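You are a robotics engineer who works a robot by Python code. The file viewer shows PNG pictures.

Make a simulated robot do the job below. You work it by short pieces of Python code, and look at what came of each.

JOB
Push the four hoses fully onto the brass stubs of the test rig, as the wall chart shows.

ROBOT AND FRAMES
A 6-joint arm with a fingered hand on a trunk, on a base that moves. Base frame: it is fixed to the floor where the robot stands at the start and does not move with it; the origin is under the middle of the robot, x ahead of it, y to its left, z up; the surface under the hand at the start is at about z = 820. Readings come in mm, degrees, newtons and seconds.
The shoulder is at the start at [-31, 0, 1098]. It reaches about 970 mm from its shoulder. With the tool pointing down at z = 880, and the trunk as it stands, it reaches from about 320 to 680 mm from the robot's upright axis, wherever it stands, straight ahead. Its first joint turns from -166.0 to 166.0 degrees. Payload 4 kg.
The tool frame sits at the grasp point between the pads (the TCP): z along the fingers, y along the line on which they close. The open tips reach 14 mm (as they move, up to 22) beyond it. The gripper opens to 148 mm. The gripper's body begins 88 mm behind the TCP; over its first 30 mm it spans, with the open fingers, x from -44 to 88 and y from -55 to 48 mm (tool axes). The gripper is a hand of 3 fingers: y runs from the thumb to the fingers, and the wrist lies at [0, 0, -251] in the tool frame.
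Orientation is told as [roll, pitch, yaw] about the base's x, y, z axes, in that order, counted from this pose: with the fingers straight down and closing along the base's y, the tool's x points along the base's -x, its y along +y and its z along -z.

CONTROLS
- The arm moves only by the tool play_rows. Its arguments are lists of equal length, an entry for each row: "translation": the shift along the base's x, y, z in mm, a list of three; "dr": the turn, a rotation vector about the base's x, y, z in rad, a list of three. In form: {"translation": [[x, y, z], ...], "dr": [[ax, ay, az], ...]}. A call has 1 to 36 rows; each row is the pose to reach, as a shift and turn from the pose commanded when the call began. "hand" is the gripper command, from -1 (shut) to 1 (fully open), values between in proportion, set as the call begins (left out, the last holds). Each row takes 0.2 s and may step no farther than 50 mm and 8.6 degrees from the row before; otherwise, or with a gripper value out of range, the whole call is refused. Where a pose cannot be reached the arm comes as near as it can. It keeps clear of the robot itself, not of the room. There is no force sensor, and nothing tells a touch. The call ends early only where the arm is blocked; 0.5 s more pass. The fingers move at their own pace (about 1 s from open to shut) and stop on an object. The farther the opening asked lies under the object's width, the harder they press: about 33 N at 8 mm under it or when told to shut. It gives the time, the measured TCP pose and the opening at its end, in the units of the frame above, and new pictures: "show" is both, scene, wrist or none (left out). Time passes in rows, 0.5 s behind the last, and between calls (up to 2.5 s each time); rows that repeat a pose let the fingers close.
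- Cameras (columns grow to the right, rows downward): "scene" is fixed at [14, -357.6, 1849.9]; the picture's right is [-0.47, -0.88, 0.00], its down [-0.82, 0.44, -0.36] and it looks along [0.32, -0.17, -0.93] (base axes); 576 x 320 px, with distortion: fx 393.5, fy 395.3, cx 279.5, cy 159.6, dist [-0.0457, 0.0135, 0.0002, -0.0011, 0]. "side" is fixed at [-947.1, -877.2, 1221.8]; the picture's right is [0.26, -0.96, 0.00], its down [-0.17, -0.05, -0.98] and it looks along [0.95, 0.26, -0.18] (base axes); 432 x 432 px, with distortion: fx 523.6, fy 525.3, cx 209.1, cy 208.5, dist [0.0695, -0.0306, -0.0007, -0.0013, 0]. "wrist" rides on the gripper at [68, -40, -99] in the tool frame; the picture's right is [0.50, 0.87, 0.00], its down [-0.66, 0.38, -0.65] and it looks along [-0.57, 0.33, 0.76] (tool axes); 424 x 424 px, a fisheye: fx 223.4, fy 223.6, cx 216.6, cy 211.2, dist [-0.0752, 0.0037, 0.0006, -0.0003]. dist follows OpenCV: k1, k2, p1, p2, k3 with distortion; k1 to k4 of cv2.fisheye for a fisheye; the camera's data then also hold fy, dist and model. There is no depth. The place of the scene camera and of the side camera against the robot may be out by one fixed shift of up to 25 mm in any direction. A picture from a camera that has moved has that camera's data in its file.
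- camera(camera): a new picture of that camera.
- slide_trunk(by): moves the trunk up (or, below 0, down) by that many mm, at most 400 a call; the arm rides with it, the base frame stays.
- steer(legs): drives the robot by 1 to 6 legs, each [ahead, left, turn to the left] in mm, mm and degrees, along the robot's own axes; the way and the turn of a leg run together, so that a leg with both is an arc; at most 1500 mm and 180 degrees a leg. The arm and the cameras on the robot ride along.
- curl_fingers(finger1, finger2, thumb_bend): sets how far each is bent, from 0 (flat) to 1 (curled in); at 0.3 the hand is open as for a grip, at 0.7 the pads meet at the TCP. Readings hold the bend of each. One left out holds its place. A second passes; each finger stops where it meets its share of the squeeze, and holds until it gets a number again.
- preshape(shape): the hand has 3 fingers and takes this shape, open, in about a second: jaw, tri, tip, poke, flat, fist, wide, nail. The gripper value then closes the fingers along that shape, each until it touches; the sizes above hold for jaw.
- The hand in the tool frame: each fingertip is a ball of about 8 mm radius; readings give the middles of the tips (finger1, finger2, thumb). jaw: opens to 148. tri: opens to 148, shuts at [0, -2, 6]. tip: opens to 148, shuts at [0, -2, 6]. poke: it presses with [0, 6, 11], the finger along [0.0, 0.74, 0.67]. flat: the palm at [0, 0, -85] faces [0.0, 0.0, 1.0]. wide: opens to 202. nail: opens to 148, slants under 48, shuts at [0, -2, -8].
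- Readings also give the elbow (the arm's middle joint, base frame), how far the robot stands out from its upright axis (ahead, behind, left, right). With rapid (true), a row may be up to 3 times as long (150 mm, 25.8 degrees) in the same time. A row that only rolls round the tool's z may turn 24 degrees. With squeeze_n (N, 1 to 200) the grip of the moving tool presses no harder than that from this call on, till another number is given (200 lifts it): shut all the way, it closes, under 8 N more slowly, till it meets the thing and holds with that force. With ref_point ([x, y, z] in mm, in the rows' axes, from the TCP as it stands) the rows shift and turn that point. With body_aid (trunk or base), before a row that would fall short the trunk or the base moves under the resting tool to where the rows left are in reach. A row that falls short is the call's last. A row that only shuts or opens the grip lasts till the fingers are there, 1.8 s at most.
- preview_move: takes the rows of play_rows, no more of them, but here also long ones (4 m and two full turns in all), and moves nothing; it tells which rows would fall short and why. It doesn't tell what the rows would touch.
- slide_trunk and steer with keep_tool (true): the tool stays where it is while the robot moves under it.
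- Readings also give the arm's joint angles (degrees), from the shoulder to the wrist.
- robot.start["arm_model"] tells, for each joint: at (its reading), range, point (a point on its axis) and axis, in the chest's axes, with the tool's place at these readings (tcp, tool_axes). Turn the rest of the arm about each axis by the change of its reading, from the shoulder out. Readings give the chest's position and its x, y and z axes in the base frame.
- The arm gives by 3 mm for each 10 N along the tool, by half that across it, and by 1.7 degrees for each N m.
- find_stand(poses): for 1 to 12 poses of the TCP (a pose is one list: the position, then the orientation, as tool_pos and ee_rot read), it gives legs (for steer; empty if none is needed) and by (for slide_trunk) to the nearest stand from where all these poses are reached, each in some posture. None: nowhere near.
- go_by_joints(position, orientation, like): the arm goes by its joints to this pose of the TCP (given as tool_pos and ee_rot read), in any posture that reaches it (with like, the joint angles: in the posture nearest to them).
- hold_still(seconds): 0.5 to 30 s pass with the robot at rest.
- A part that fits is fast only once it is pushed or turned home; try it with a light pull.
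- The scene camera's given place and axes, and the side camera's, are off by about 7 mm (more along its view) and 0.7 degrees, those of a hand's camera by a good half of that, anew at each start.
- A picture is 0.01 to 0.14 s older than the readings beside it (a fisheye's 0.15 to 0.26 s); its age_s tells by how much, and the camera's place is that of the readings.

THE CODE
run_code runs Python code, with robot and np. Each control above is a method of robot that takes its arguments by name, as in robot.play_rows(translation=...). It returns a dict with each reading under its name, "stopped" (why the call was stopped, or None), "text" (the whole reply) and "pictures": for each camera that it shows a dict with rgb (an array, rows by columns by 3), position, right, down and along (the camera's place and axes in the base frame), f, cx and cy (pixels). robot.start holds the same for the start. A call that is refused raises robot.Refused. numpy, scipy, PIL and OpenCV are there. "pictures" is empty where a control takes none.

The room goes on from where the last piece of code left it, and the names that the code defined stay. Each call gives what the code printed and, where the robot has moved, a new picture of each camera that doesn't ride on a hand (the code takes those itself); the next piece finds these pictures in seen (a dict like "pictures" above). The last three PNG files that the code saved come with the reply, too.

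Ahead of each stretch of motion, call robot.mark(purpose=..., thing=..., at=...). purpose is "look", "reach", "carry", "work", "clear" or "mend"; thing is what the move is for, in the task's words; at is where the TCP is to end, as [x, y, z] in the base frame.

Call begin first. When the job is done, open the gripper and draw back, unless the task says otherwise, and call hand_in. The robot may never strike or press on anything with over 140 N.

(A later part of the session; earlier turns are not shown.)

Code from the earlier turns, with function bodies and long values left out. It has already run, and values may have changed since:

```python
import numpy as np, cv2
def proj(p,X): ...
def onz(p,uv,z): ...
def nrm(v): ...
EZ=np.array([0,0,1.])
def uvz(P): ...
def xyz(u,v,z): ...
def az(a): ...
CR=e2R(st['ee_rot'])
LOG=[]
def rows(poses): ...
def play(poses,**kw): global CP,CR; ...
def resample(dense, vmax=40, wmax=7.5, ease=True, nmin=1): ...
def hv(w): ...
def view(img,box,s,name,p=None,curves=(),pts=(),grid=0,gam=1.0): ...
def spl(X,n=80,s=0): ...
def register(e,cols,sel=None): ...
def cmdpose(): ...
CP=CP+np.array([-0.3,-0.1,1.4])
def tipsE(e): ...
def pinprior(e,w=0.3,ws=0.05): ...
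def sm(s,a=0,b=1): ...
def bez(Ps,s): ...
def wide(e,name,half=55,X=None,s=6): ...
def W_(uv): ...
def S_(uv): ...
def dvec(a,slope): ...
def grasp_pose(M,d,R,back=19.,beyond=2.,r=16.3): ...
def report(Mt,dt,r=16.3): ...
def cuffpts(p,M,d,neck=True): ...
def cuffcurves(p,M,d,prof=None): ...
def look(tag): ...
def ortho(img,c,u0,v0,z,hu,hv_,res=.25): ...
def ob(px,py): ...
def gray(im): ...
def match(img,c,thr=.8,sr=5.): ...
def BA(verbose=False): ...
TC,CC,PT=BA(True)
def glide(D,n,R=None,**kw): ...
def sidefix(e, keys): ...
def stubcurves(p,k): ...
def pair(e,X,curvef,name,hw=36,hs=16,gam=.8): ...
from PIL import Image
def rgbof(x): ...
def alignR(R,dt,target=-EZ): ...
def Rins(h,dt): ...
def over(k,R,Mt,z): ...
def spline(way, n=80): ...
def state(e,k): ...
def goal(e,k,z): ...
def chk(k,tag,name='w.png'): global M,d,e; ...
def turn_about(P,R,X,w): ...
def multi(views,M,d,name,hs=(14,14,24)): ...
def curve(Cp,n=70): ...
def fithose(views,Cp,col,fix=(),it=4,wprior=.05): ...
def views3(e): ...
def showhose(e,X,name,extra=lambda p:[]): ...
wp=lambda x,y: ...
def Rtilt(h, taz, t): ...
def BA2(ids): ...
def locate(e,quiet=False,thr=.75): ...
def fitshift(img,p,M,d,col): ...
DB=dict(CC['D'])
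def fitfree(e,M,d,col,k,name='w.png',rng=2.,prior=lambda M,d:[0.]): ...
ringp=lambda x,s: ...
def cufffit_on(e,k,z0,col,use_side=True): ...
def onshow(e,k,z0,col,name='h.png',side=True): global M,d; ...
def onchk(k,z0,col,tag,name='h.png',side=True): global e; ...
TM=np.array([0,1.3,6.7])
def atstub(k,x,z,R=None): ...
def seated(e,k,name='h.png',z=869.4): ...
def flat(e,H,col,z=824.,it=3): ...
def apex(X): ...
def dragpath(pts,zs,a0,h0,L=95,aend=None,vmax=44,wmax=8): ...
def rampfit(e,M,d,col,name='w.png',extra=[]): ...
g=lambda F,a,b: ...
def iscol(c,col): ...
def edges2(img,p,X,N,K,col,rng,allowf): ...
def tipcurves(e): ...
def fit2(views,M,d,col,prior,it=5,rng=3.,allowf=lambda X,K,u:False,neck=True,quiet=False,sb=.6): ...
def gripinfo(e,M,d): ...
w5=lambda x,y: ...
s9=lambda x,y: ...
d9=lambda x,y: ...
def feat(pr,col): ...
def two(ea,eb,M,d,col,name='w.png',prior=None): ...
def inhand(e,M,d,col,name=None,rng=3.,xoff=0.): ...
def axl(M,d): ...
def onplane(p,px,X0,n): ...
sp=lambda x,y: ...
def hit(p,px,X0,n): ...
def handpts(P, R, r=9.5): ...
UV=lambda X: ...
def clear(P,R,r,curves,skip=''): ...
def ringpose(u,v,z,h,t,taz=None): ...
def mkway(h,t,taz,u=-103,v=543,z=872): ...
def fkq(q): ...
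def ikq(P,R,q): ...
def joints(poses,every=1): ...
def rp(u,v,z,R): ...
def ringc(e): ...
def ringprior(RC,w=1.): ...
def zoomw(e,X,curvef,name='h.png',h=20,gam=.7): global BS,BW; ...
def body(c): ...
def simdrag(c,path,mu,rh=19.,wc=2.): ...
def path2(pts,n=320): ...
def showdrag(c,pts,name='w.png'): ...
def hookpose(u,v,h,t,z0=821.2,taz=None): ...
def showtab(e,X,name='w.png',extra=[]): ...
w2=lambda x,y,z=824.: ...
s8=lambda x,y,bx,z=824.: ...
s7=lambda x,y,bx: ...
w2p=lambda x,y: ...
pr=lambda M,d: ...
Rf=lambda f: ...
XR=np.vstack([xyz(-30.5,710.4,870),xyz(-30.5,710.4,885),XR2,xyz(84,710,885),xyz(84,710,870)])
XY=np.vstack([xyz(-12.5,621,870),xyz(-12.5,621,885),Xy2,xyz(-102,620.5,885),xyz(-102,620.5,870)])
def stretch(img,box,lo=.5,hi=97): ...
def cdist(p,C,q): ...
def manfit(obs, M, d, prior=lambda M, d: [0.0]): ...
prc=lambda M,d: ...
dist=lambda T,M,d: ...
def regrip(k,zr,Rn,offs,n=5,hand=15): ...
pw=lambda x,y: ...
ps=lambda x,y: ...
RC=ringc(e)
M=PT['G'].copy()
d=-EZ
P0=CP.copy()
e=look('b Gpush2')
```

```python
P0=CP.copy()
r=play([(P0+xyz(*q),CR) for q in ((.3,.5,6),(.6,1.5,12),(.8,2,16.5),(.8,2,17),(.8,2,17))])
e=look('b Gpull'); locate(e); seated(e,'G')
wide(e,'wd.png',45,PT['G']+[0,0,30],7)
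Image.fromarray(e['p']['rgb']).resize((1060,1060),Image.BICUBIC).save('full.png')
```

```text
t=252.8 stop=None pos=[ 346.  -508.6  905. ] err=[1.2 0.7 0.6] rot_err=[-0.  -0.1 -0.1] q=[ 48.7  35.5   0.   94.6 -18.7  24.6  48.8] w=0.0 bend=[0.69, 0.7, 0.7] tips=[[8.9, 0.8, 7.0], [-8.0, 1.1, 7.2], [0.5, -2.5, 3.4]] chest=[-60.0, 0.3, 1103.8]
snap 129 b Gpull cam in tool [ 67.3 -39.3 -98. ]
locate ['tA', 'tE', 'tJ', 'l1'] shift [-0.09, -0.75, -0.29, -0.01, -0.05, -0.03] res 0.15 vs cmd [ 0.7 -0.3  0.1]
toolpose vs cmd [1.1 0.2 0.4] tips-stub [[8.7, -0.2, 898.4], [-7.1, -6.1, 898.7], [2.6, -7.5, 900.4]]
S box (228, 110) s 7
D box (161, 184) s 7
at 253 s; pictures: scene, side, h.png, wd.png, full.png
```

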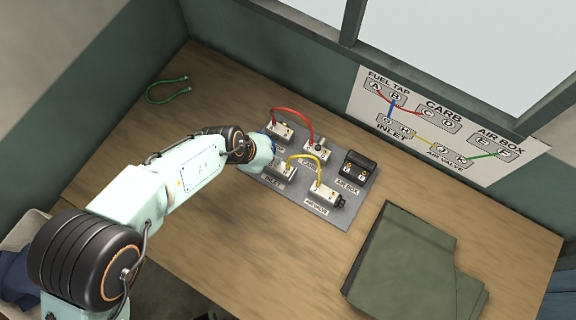

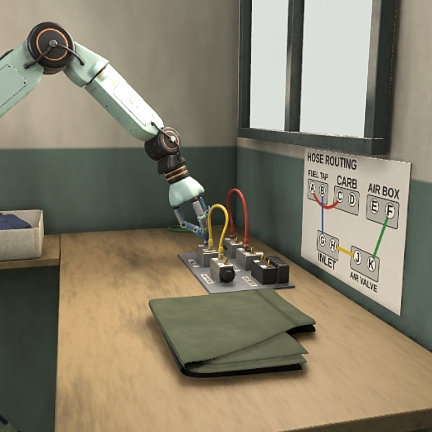

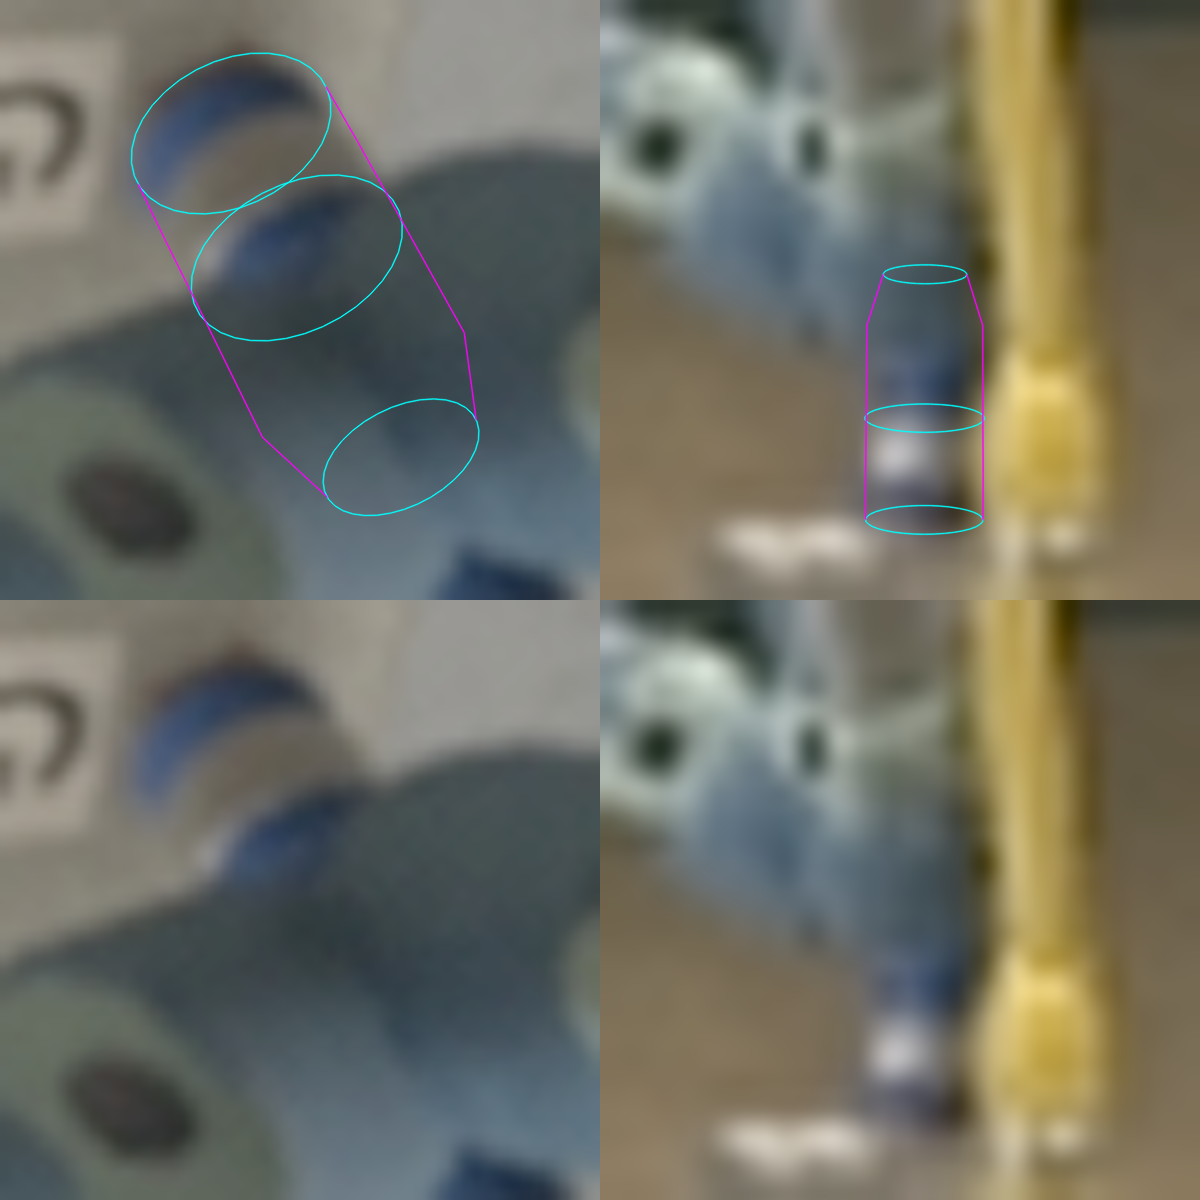

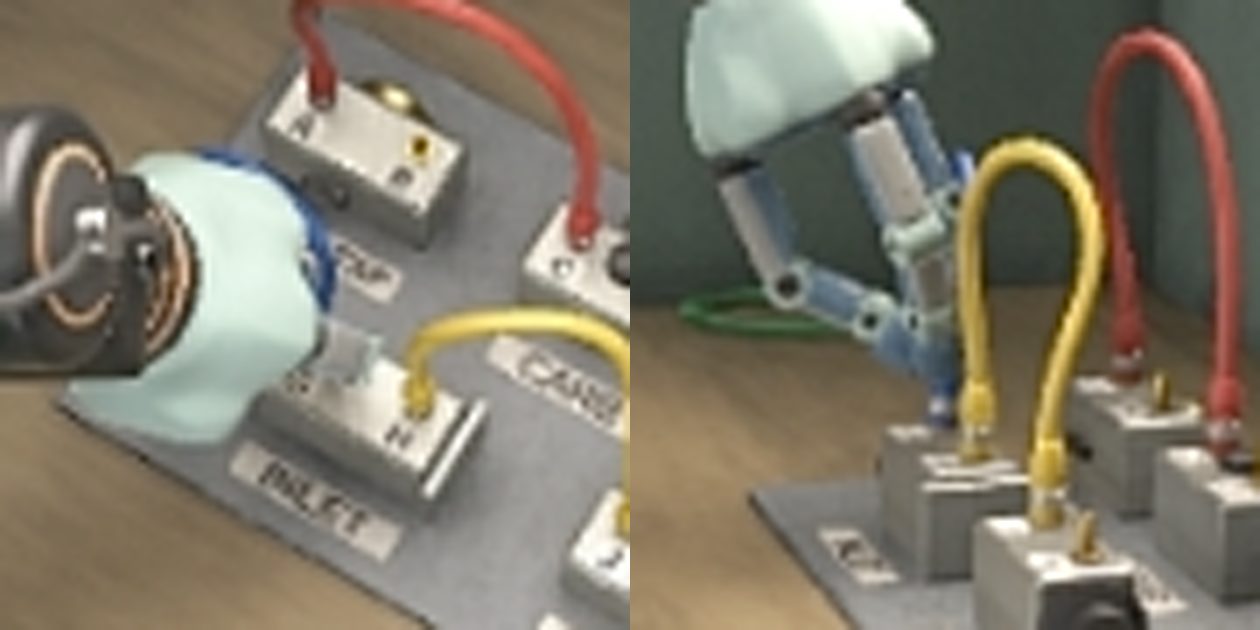

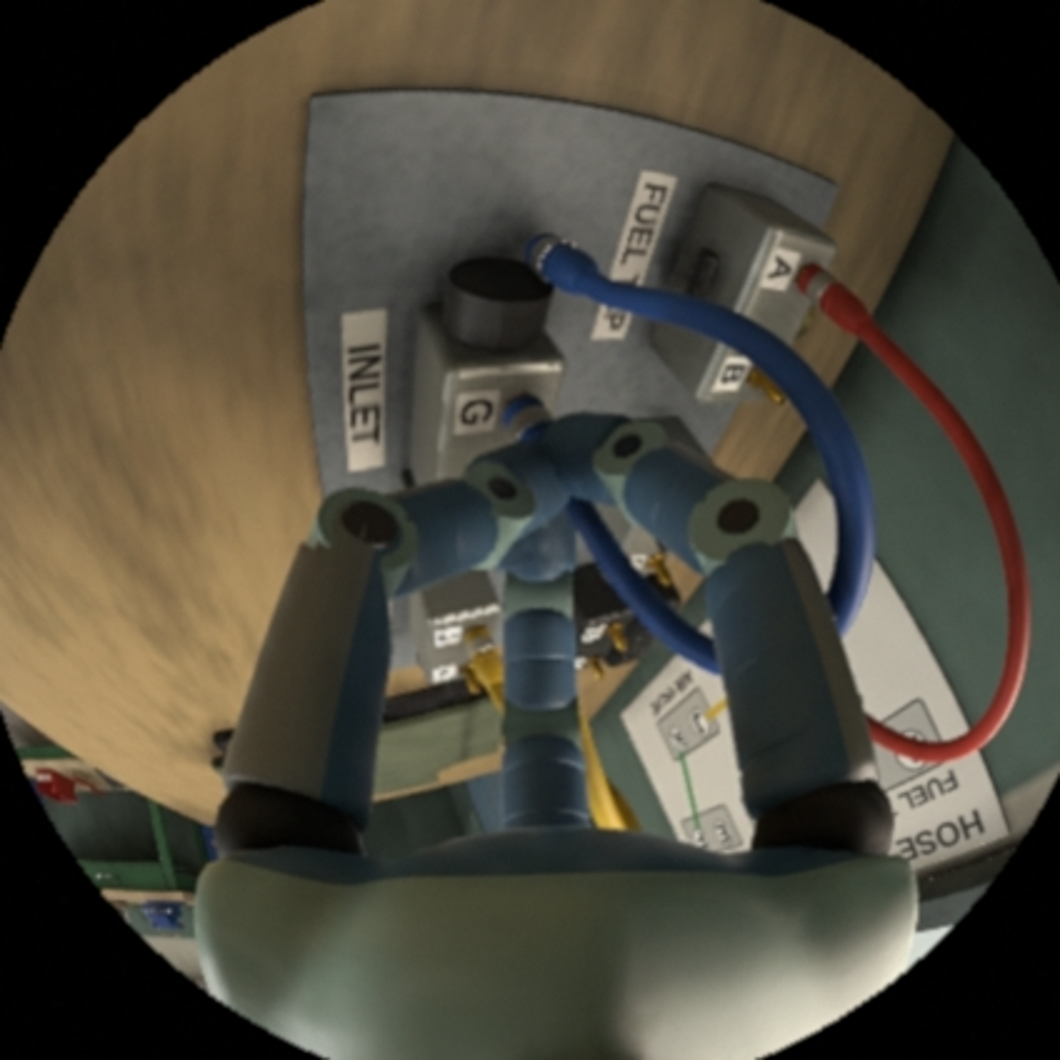

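```python
robot.mark(purpose='work',thing='blue hose on stub G, press and pull check',at=(CP+xyz(-1,3.5,-2)).tolist())
c=CP+CR@TM; print(uvz(c)-uvz(PT['G'])*[1,1,0])
c1=PT['G']+xyz(0,.6,0); c1[2]=896.3
P1=c1-CR@TM
r=play([(CP+(P1-CP)*.3+[0,0,1],CR),(P1,CR),(P1,CR)],hand=hv(15))
r=play([(CP,CR)]*2,hand=-1)
e=look('b Gre'); locate(e); seated(e,'G')
```

```text
[ -0.3  -2.9 898.9]
t=253.8 stop=None pos=[ 347.8 -511.   901.7] err=[ 0.9  1.1 -0.1] rot_err=[-0.1 -0.1 -0.1] q=[ 48.7  36.2   0.   93.8 -18.8  24.6  48.8] w=17.1 bend=[0.66, 0.65, 0.66] tips=[[13.9, 9.6, 6.3], [-13.6, 8.6, 4.7], [-0.3, -15.8, 6.0]] chest=[-60.1, 0.2, 1103.9]
t=255.2 stop=None pos=[ 348.1 -510.2  903.3] err=[1.2 1.9 1.5] rot_err=[-0.1 -0.1 -0.1] q=[ 48.7  36.    0.   93.9 -18.8  24.7  48.8] w=0.3 bend=[0.68, 0.68, 0.69] tips=[[10.1, 4.9, 8.4], [-9.1, 4.5, 7.1], [-0.1, -9.3, 6.1]] chest=[-60.3, 0.6, 1103.8]
snap 130 b Gre cam in tool [ 67.4 -38.9 -98.1]
locate ['tA', 'tJ', 'tK', 'l1'] shift [-0.87, -1.72, 0.28, -0.01, -0.01, 0.01] res 0.1 vs cmd [-0.1 -0.5  1.9]
toolpose vs cmd [ 1.6 -0.4  1.6] tips-stub [[7.9, 7.5, 898.0], [-9.6, -0.3, 899.4], [3.4, -9.1, 894.3]]
at 255 s; pictures: scene, side, h.png
```

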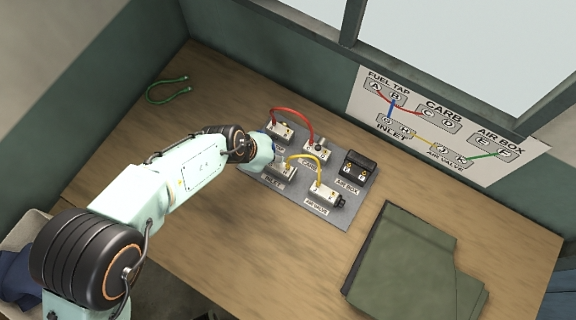

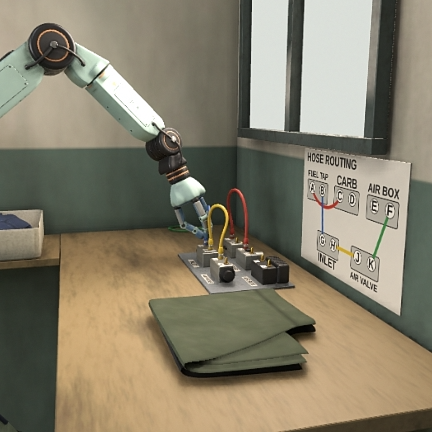

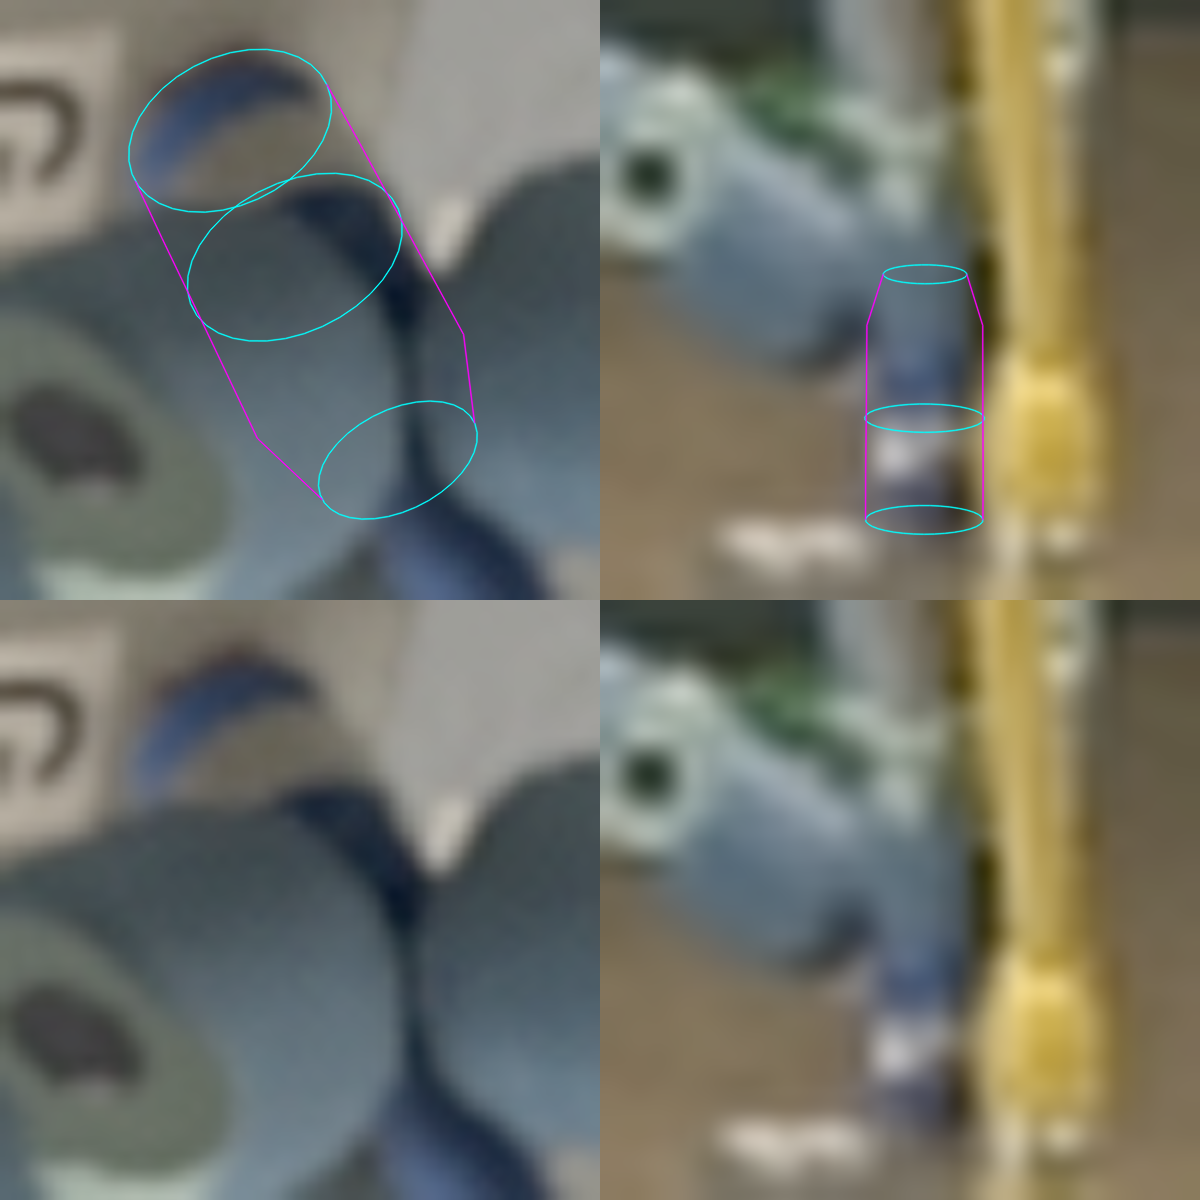

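```python
eG0=e; P0=CP.copy()
r=play([(P0+xyz(-.6*z/12,1.0*z/12,-z),CR) for z in (4,9,12,12,12)])
eG1=look('b Gpush3'); locate(eG1); seated(eG1,'G',name='w.png')
r=play([(P0+xyz(0,0,z),CR) for z in (-6,0,4.5,6,6,6)])
e=look('b Gpull2'); locate(e); seated(e,'G')
u=proj(DB,PT['G']); bx=(int(u[0])-7,int(u[1])-10,int(u[0])+7,int(u[1])+10)
Image.fromarray(np.hstack([view(x['D']['rgb'],bx,28,None,gam=.8) for x in (eG0,eG1,e)])).save('wd.png')
```

```text
t=256.5 stop=None pos=[ 347.7 -511.1  899.4] err=[0.8 2.2 9.6] rot_err=[-0.6 -0.4 -0.1] q=[ 48.6  36.5   0.   94.1 -19.7  23.8  49.6] w=2.8 bend=[0.68, 0.68, 0.69] tips=[[8.3, 6.2, 6.5], [-9.3, 6.5, 7.2], [0.3, -7.6, 4.7]] chest=[-61.4, 1.9, 1101.6]
snap 131 b Gpush3 cam in tool [  68.5  -39.6 -100.9]
locate ['tA', 'tJ', 'l1'] shift [-0.76, -1.74, 0.81, -0.01, 0.01, 0.02] res 0.25 vs cmd [ 0.7 -1.7 10.4]
toolpose vs cmd [ 2.2 -1.7  9.6] tips-stub [[6.3, 7.0, 896.9], [-10.3, 1.1, 896.7], [3.6, -8.3, 892.7]]
t=257.8 stop=None pos=[ 347.8 -511.9  906.1] err=[ 0.9  0.2 -1.7] rot_err=[ 0.2  0.1 -0.1] q=[ 48.8  35.7   0.   93.7 -18.1  25.3  47.9] w=0.9 bend=[0.68, 0.68, 0.69] tips=[[8.9, 4.0, 7.9], [-10.9, 3.2, 7.2], [0.4, -9.2, 5.7]] chest=[-58.3, 0.2, 1102.4]
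snap 132 b Gpull2 cam in tool [ 67.9 -39.  -98.7]
locate ['tA', 'tE', 'tJ', 'l1'] shift [-1.49, -1.06, 0.43, -0.03, 0.02, 0.01] res 0.16 vs cmd [-0.3 -0.1 -1.4]
toolpose vs cmd [ 1.5  0.9 -1.8] tips-stub [[6.9, 6.5, 900.8], [-11.2, -1.7, 901.5], [3.6, -8.6, 897.4]]
at 258 s; pictures: scene, side, w.png, h.png, wd.png
```

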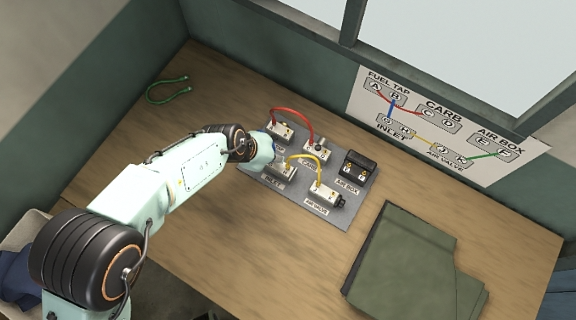

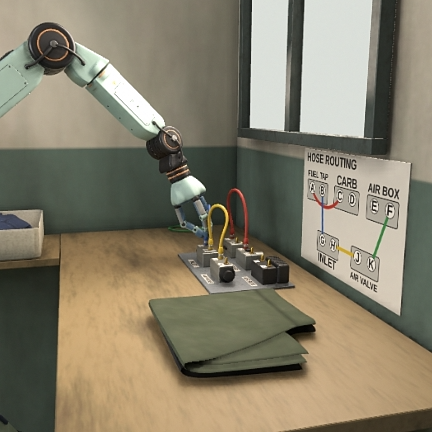

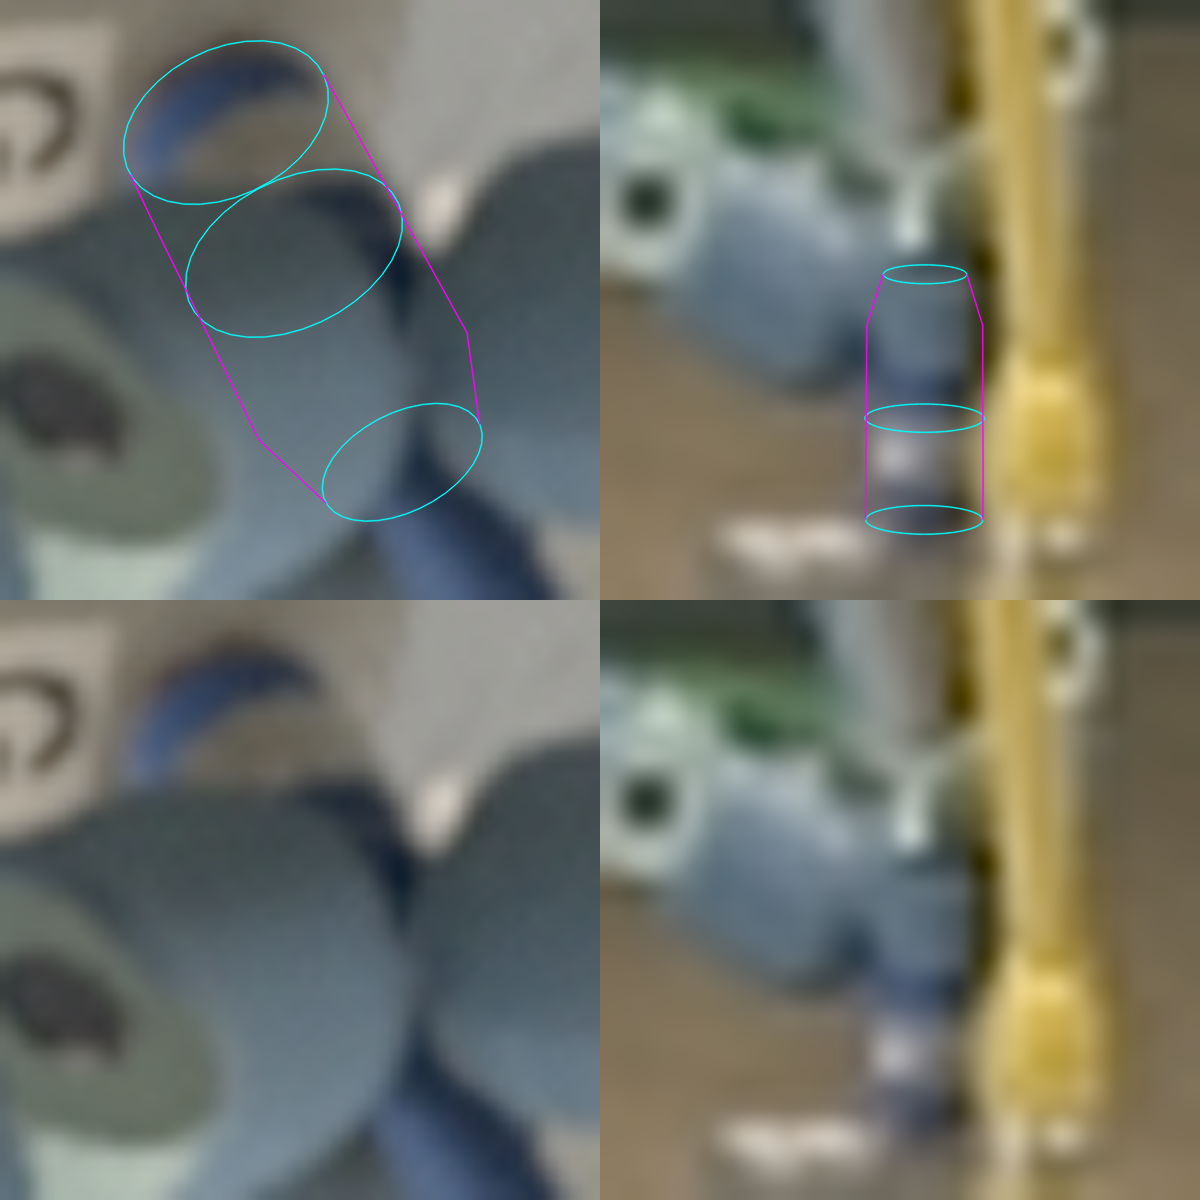

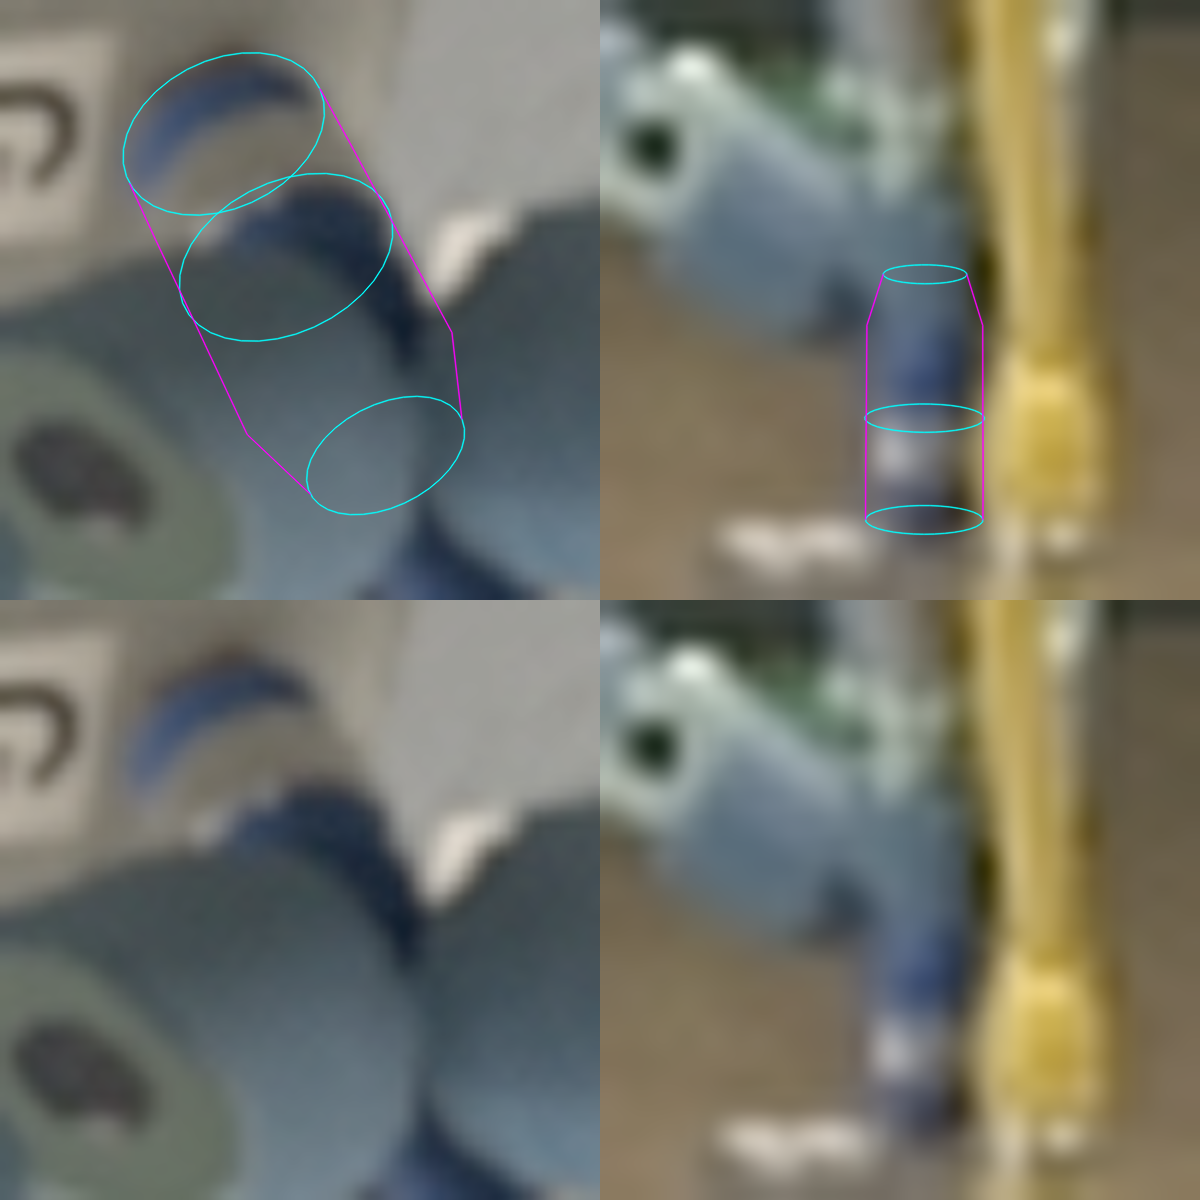

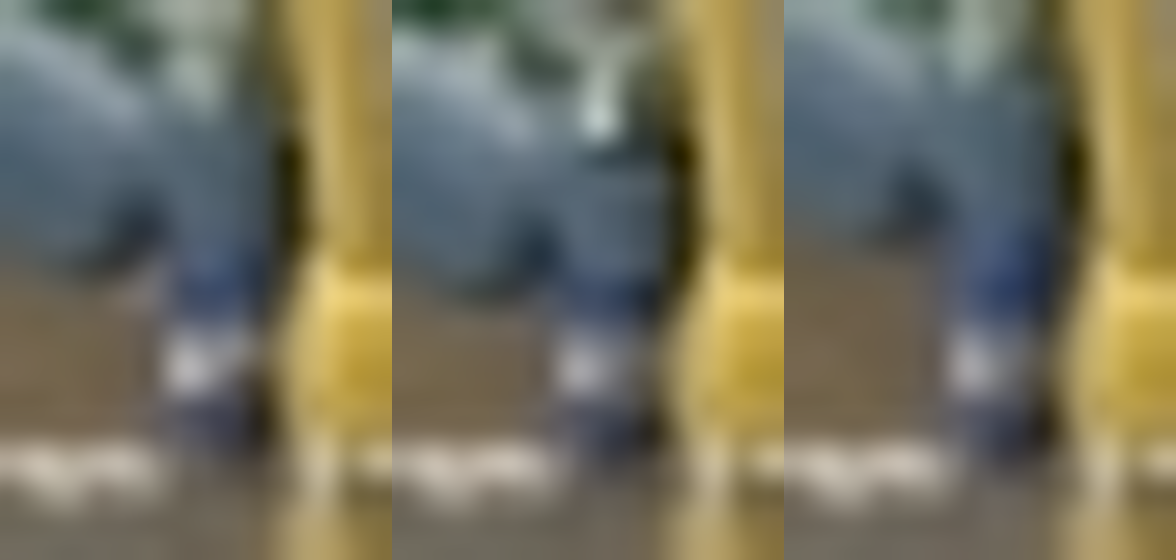

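```python
def bluearch(dz=0,bulge=15):
    return curve([xyz(31,621,870),xyz(31,621,900),xyz(31-.2*bulge,618,930+.1*dz),xyz(32-.7*bulge,630,960+.3*dz),xyz(35-bulge,660,972+.5*dz),xyz(38-.7*bulge,695,958+.7*dz),xyz(39.7-.2*bulge,708,930+.9*dz),xyz(39.7,710,918+dz)])
res=[]
for h in range(0,230,10):
    for taz in range(60,200,15):
        for t in (12,18,24,30,36):
            c1=clear(*ringpose(39.7,709.9,896,h,t,taz),9.5,{'r':XR,'y':XY,'b':bluearch(0)},'B')
            c2=clear(*ringpose(39.7,709.9,917,h,t,taz),9.5,{'r':XR,'y':XY,'b':bluearch(21)},'B')
            res.append((min(c1['r'][0],c2['r'][0]),min(c1['y'][0],c2['y'][0]),min(c1['b'][0],c2['b'][0]),c1['rig'][0],h,taz,t,c1['r'][1],c2['r'][1],c1['b'][1]))
res.sort(key=lambda r:-(min(r[0],3)+min(r[1],3)+min(r[2],3)))
for r_ in res[:40]: print(r_)
```

```text
(-5, 63, 4, 17, 10, 60, 18, 'palm', 'palm', 'f10')
(-5, 46, 7, 17, 60, 195, 12, 'palm', 'palm', 'palm')
(-5, 46, 7, 17, 80, 195, 12, 'palm', 'palm', 'palm')
(-5, 60, 4, 17, 130, 60, 18, 'palm', 'palm', 'f20')
(-5, 25, 7, 17, 180, 195, 12, 'palm', 'palm', 'palm')
(-5, 3, 7, 17, 200, 195, 12, 'palm', 'th2', 'palm')
(-6, 68, 4, 17, 0, 60, 18, 'palm', 'f12', 'f10')
(-6, 38, 5, 17, 50, 195, 18, 'palm', 'th2', 'palm')
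(-6, 33, 3, 16, 60, 180, 18, 'palm', 'palm', 'palm')
(-6, 38, 6, 16, 60, 195, 18, 'palm', 'palm', 'palm')
(-6, 43, 5, 17, 70, 180, 12, 'palm', 'palm', 'palm')
(-6, 37, 5, 16, 70, 195, 18, 'palm', 'palm', 'palm')
(-6, 43, 3, 18, 80, 150, 12, 'palm', 'palm', 'palm')
(-6, 37, 5, 16, 80, 195, 18, 'cam', 'palm', 'palm')
(-6, 51, 4, 17, 90, 105, 12, 'palm', 'palm', 'palm')
(-6, 43, 5, 17, 90, 180, 12, 'palm', 'f22', 'palm')
(-6, 51, 5, 17, 100, 105, 12, 'palm', 'palm', 'palm')
(-6, 42, 3, 18, 100, 150, 12, 'palm', 'f22', 'palm')
(-6, 51, 4, 17, 110, 105, 12, 'palm', 'f22', 'palm')
(-5, 32, 2, 16, 160, 180, 18, 'palm', 'f12', 'palm')
(-6, 38, 5, 17, 170, 180, 12, 'palm', 'f12', 'palm')
(-5, 14, 2, 16, 180, 180, 18, 'palm', 'palm', 'palm')
(-6, 12, 5, 17, 190, 180, 12, 'palm', 'palm', 'palm')
(-5, 26, 2, 17, 200, 90, 12, 'palm', 'palm', 'th2')
(-6, 21, 4, 17, 200, 105, 12, 'palm', 'palm', 'th2')
(-6, 12, 8, 17, 220, 90, 12, 'palm', 'th2', 'palm')
(-6, 5, 4, 17, 220, 105, 12, 'palm', 'th2', 'palm')
(-6, 64, 2, 17, 10, 60, 24, 'palm', 'f12', 'f11')
(-7, 59, 4, 17, 10, 75, 18, 'palm', 'f12', 'f10')
(-7, 59, 3, 8, 40, 60, 36, 'palm', 'th1', 'f10')
(-7, 51, 3, 15, 40, 75, 24, 'palm', 'th1', 'f10')
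(-7, 34, 3, 16, 40, 180, 18, 'palm', 'th2', 'palm')
(-7, 59, 5, 11, 50, 60, 36, 'palm', 'th1', 'f10')
(-7, 44, 5, 17, 50, 180, 12, 'palm', 'th2', 'palm')
(-7, 61, 6, 13, 60, 60, 36, 'palm', 'palm', 'f10')
(-7, 43, 3, 17, 60, 150, 12, 'palm', 'palm', 'palm')
(-7, 47, 3, 18, 70, 120, 12, 'palm', 'palm', 'f22')
(-6, 51, 2, 17, 80, 105, 12, 'palm', 'palm', 'f22')
(-7, 46, 3, 18, 90, 120, 12, 'palm', 'palm', 'palm')
(-7, 56, 6, 17, 100, 90, 12, 'palm', 'f22', 'f22')
at 258 s; pictures: none, as the robot has not moved
```

```python
eq=LOG[129]; camq=eq['cam']
Mq=onz(camq,wp(541,250),838); Nq=onz(camq,wp(597,288),866); print(uvz(Mq),uvz(Nq))
Mq,dq,E=fit2([(eq['p']['rgb'],camq),(LOG[126]['p']['rgb'],LOG[126]['cam'])][:1],Mq,nrm(Mq-Nq),'b',lambda M,d:[0.],rng=2.,neck=True); print(uvz(Mq),uvz(Mq-27*dq))
n=az(12+90)
pts=[hit(camq,wp(*q),PT['G']+[0,0,50],n) for q in ((590,530),(650,620),(720,660),(850,590),(850,480),(790,365),(690,310),(600,288))]
print([uvz(p).round(0).tolist() for p in pts])
Xb=curve([xyz(31,621,870),xyz(31,621,900),xyz(32,624,930),xyz(43,632,955),xyz(68,640,963),xyz(88,641,942),xyz(90,636,905),xyz(78,630,866),xyz(73,627,838)])
im=view(eq['p']['rgb'],(0,0,424,424),2,None,camq,[(Xb,1)],gam=.8)
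c=proj(CC['S'],xyz(50,640,900)); bx=(int(c[0])-35,int(c[1])-35,int(c[0])+35,int(c[1])+35)
Image.fromarray(np.hstack([im,cv2.resize(view(eq['S']['rgb'],bx,12,None,CC['S'],[(Xb,1)],gam=.8),(848,848))])).save('w.png')
```

```text
[ 67.3 631.  838. ] [ 69.  635.5 866. ]
fit2: [{'sil': 6, 'neck': 5, 'mouth': 2, 'b1': 0, 'b2': 2}] bias [-0.] rms 0.17
[ 58.9 635.3 821.3] [ 56.9 650.1 843.7]
[[32.0, 621.0, 914.0], [35.0, 622.0, 941.0], [46.0, 626.0, 957.0], [73.0, 635.0, 963.0], [84.0, 639.0, 949.0], [89.0, 641.0, 926.0], [82.0, 639.0, 898.0], [71.0, 635.0, 869.0]]
at 258 s; pictures: w.png
```

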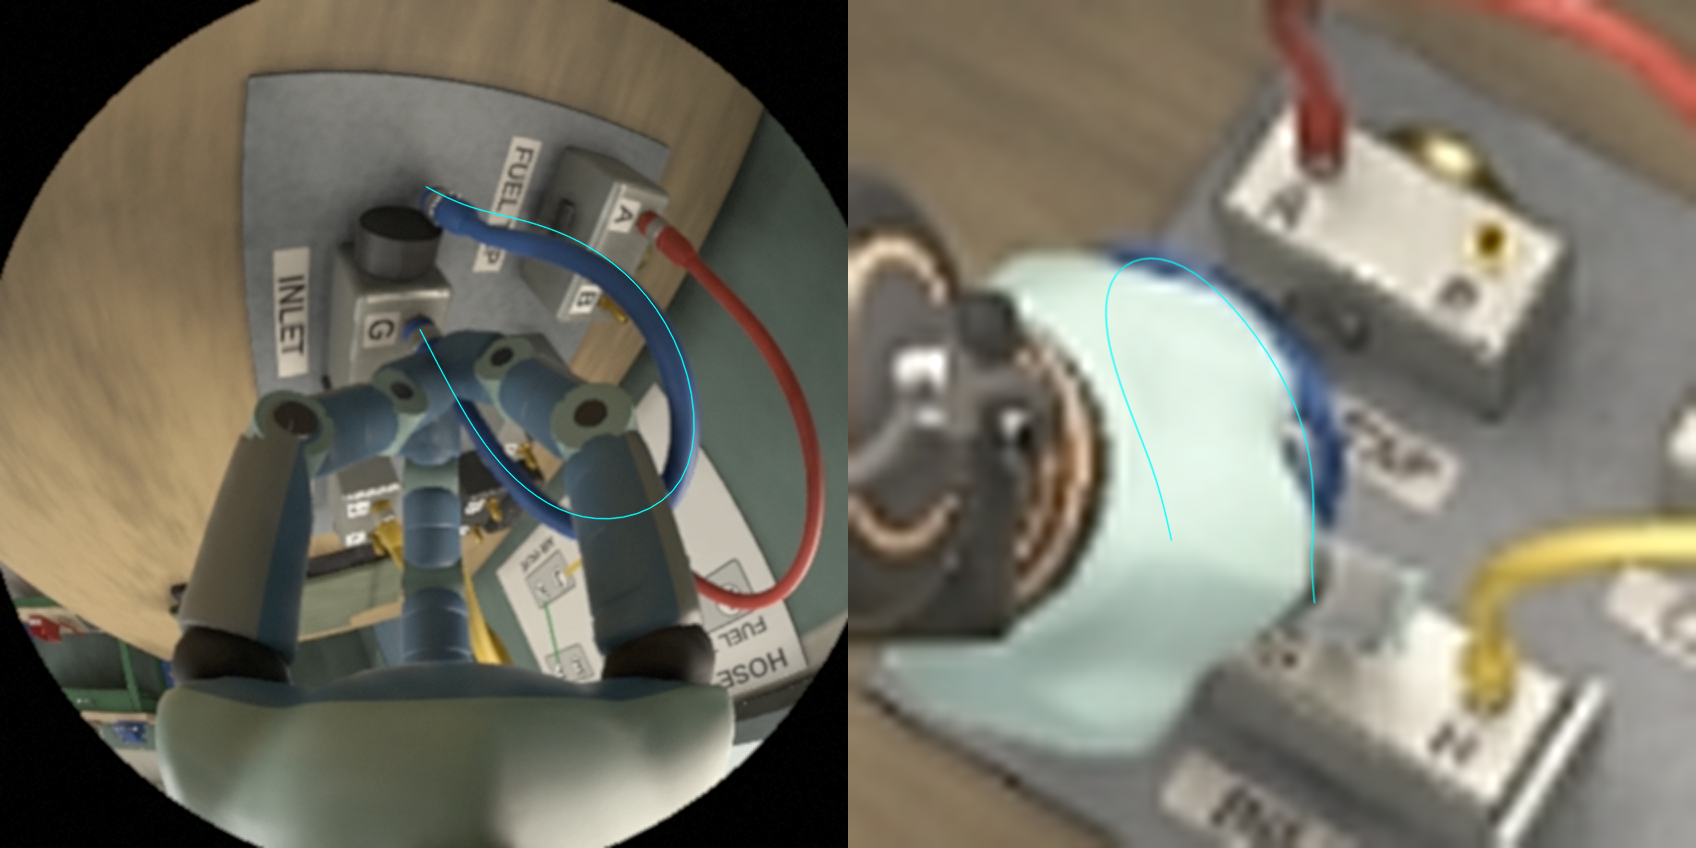

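```python
Xb=curve([xyz(31,621,870),xyz(31,621,900),xyz(32,622,935),xyz(45,624,957),xyz(70,626,963),xyz(85,628,945),xyz(88,628,920),xyz(81,626,895),xyz(71,624,866),xyz(69.5,622,838)])
way=[(CP,CR),ringpose(37,603,903,101,26,95),ringpose(52,580,906,106,26,84),ringpose(90,572,900,120,25,58),ringpose(116,598,886,134,24,34),ringpose(110,626,876,144,24,20)]
poses=resample(spline(way),vmax=26,wmax=7)
for (P,R),q in zip(poses,joints(poses)): print(uvz(P+R@TM).round(0),q.round(0),clear(P,R,21,{'b':Xb,'y':XY,'r':XR},'G'))
for z in (867,870): print(clear(*ringpose(71,624,z,146,24,20),17,{'b':Xb,'y':XY,'r':XR},'G'))
tt,dd=rows(poses); print(robot.preview_move(translation=tt,dr=dd)['text'])
```

```text
[ 33. 614. 902.] [ 48.  34.  96. -21.  24.  50.] {'b': (-10, 'f12'), 'y': (5, 'f21'), 'r': (59, 'f12'), 'rig': (18, 'th0', 'inlet')}
[ 39. 597. 904.] [ 47.  33.  99. -26.  25.  54.] {'b': (2, 'f12'), 'y': (19, 'f21'), 'r': (75, 'f12'), 'rig': (24, 'th0', 'inlet')}
[ 52. 580. 906.] [ 44.  32.  99. -30.  30.  56.] {'b': (18, 'f11'), 'y': (40, 'f21'), 'r': (93, 'f11'), 'rig': (32, 'f10', 'inlet')}
[ 63. 574. 905.] [ 42.  33.  96. -28.  36.  50.] {'b': (25, 'f11'), 'y': (52, 'f21'), 'r': (101, 'f11'), 'rig': (34, 'f10', 'inlet')}
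[ 76. 571. 903.] [ 40.  35.  92. -27.  42.  45.] {'b': (33, 'f11'), 'y': (63, 'f21'), 'r': (108, 'palm'), 'rig': (39, 'f10', 'inlet')}
[ 89. 572. 900.] [ 38.  38.  87. -26.  48.  40.] {'b': (31, 'f22'), 'y': (75, 'f21'), 'r': (104, 'f22'), 'rig': (38, 'f20', 'inlet')}
[101. 577. 896.] [ 38.  41.  80. -23.  54.  33.] {'b': (21, 'f22'), 'y': (84, 'f21'), 'r': (92, 'f22'), 'rig': (36, 'f20', 'inlet')}
[110. 586. 891.] [ 37.  45.  73. -21.  61.  25.] {'b': (9, 'f21'), 'y': (92, 'f21'), 'r': (79, 'f22'), 'rig': (37, 'f20', 'inlet')}
[116. 597. 886.] [ 37.  50.  64. -19.  68.  18.] {'b': (1, 'f21'), 'y': (98, 'f21'), 'r': (65, 'f22'), 'rig': (39, 'f20', 'inlet')}
[116. 611. 881.] [ 38.  55.  54. -17.  74.   9.] {'b': (3, 'f21'), 'y': (101, 'f21'), 'r': (48, 'f22'), 'rig': (36, 'f20', 'inlet')}
[112. 621. 878.] [ 39.  60.  46. -16.  80.   3.] {'b': (12, 'f21'), 'y': (101, 'f21'), 'r': (35, 'f22'), 'rig': (32, 'f20', 'inlet')}
[110. 626. 876.] [ 40.  62.  41. -15.  83.  -0.] {'b': (15, 'f20'), 'y': (101, 'f20'), 'r': (29, 'f22'), 'rig': (29, 'f20', 'inlet')}
{'b': (1, 'palm'), 'y': (64, 'f20'), 'r': (24, 'palm'), 'rig': (-5, 'f20', 'inlet')}
{'b': (4, 'palm'), 'y': (64, 'f20'), 'r': (24, 'palm'), 'rig': (-2, 'f20', 'inlet')}
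every row is in reach
fingertips at the last pose, as now bent (base frame): [[424.0, -474.0, 871.0], [414.0, -488.0, 878.0], [411.0, -473.0, 879.0]]
at 258 s; pictures: scene, side
```

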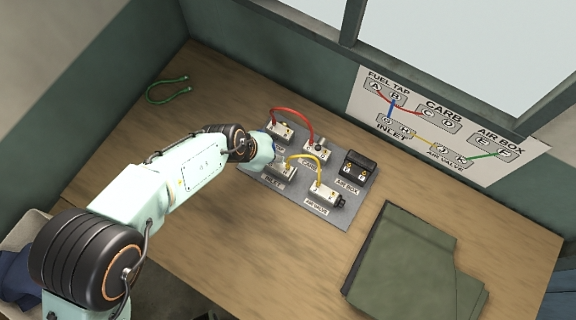

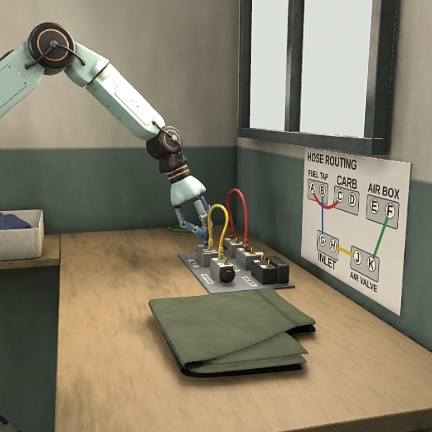

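```python
way=[(CP,CR),ringpose(37,603,903,101,26,95),ringpose(54,579,906,106,26,84),ringpose(96,571,900,120,25,58),ringpose(124,598,887,135,23,34),ringpose(114,626,877,144,23,22)]
poses=resample(spline(way),vmax=26,wmax=7)
print([clear(P,R,21,{'b':Xb},'G')['b'][0] for P,R in poses])
tt,dd=rows(poses); txt=robot.preview_move(translation=tt,dr=dd)['text']; assert txt.startswith('every'),txt
robot.mark(purpose='reach',thing='free end of the blue hose',at=poses[-1][0].tolist())
r=play([(CP,CR)]+poses+[poses[-1]]*2,hand=hv(26))
e=look('b2 pre'); locate(e)
wide(e,'wd.png',45,PT['G']+[0,0,30],7)
Image.fromarray(e['p']['rgb']).resize((1060,1060),Image.BICUBIC).save('full.png')
```

```text
[-10, 2, 18, 26, 36, 34, 24, 14, 8, 8, 14, 17]
t=261.6 stop=None pos=[ 421.4 -475.7  883.5] err=[-1.  -0.3  0.1] rot_err=[ 0.   0.1 -0. ] q=[ 39.4  61.6   0.   42.1 -14.7  81.2   0.2] w=28.1 bend=[0.63, 0.63, 0.62] tips=[[18.3, 9.4, 5.5], [-17.5, 9.8, 6.1], [-0.2, -21.0, 6.4]] chest=[-58.6, 0.5, 1102.5]
snap 133 b2 pre cam in tool [  67.9  -40.  -100. ]
locate ['tA', 'l2'] shift [-1.46, -0.78, 0.41, -0.01, -0.01, -0.01] res 0.35 vs cmd [-2.2 -1.3  0.8]
S box (228, 110) s 7
D box (161, 184) s 7
at 262 s; pictures: scene, side, wd.png, full.png
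```

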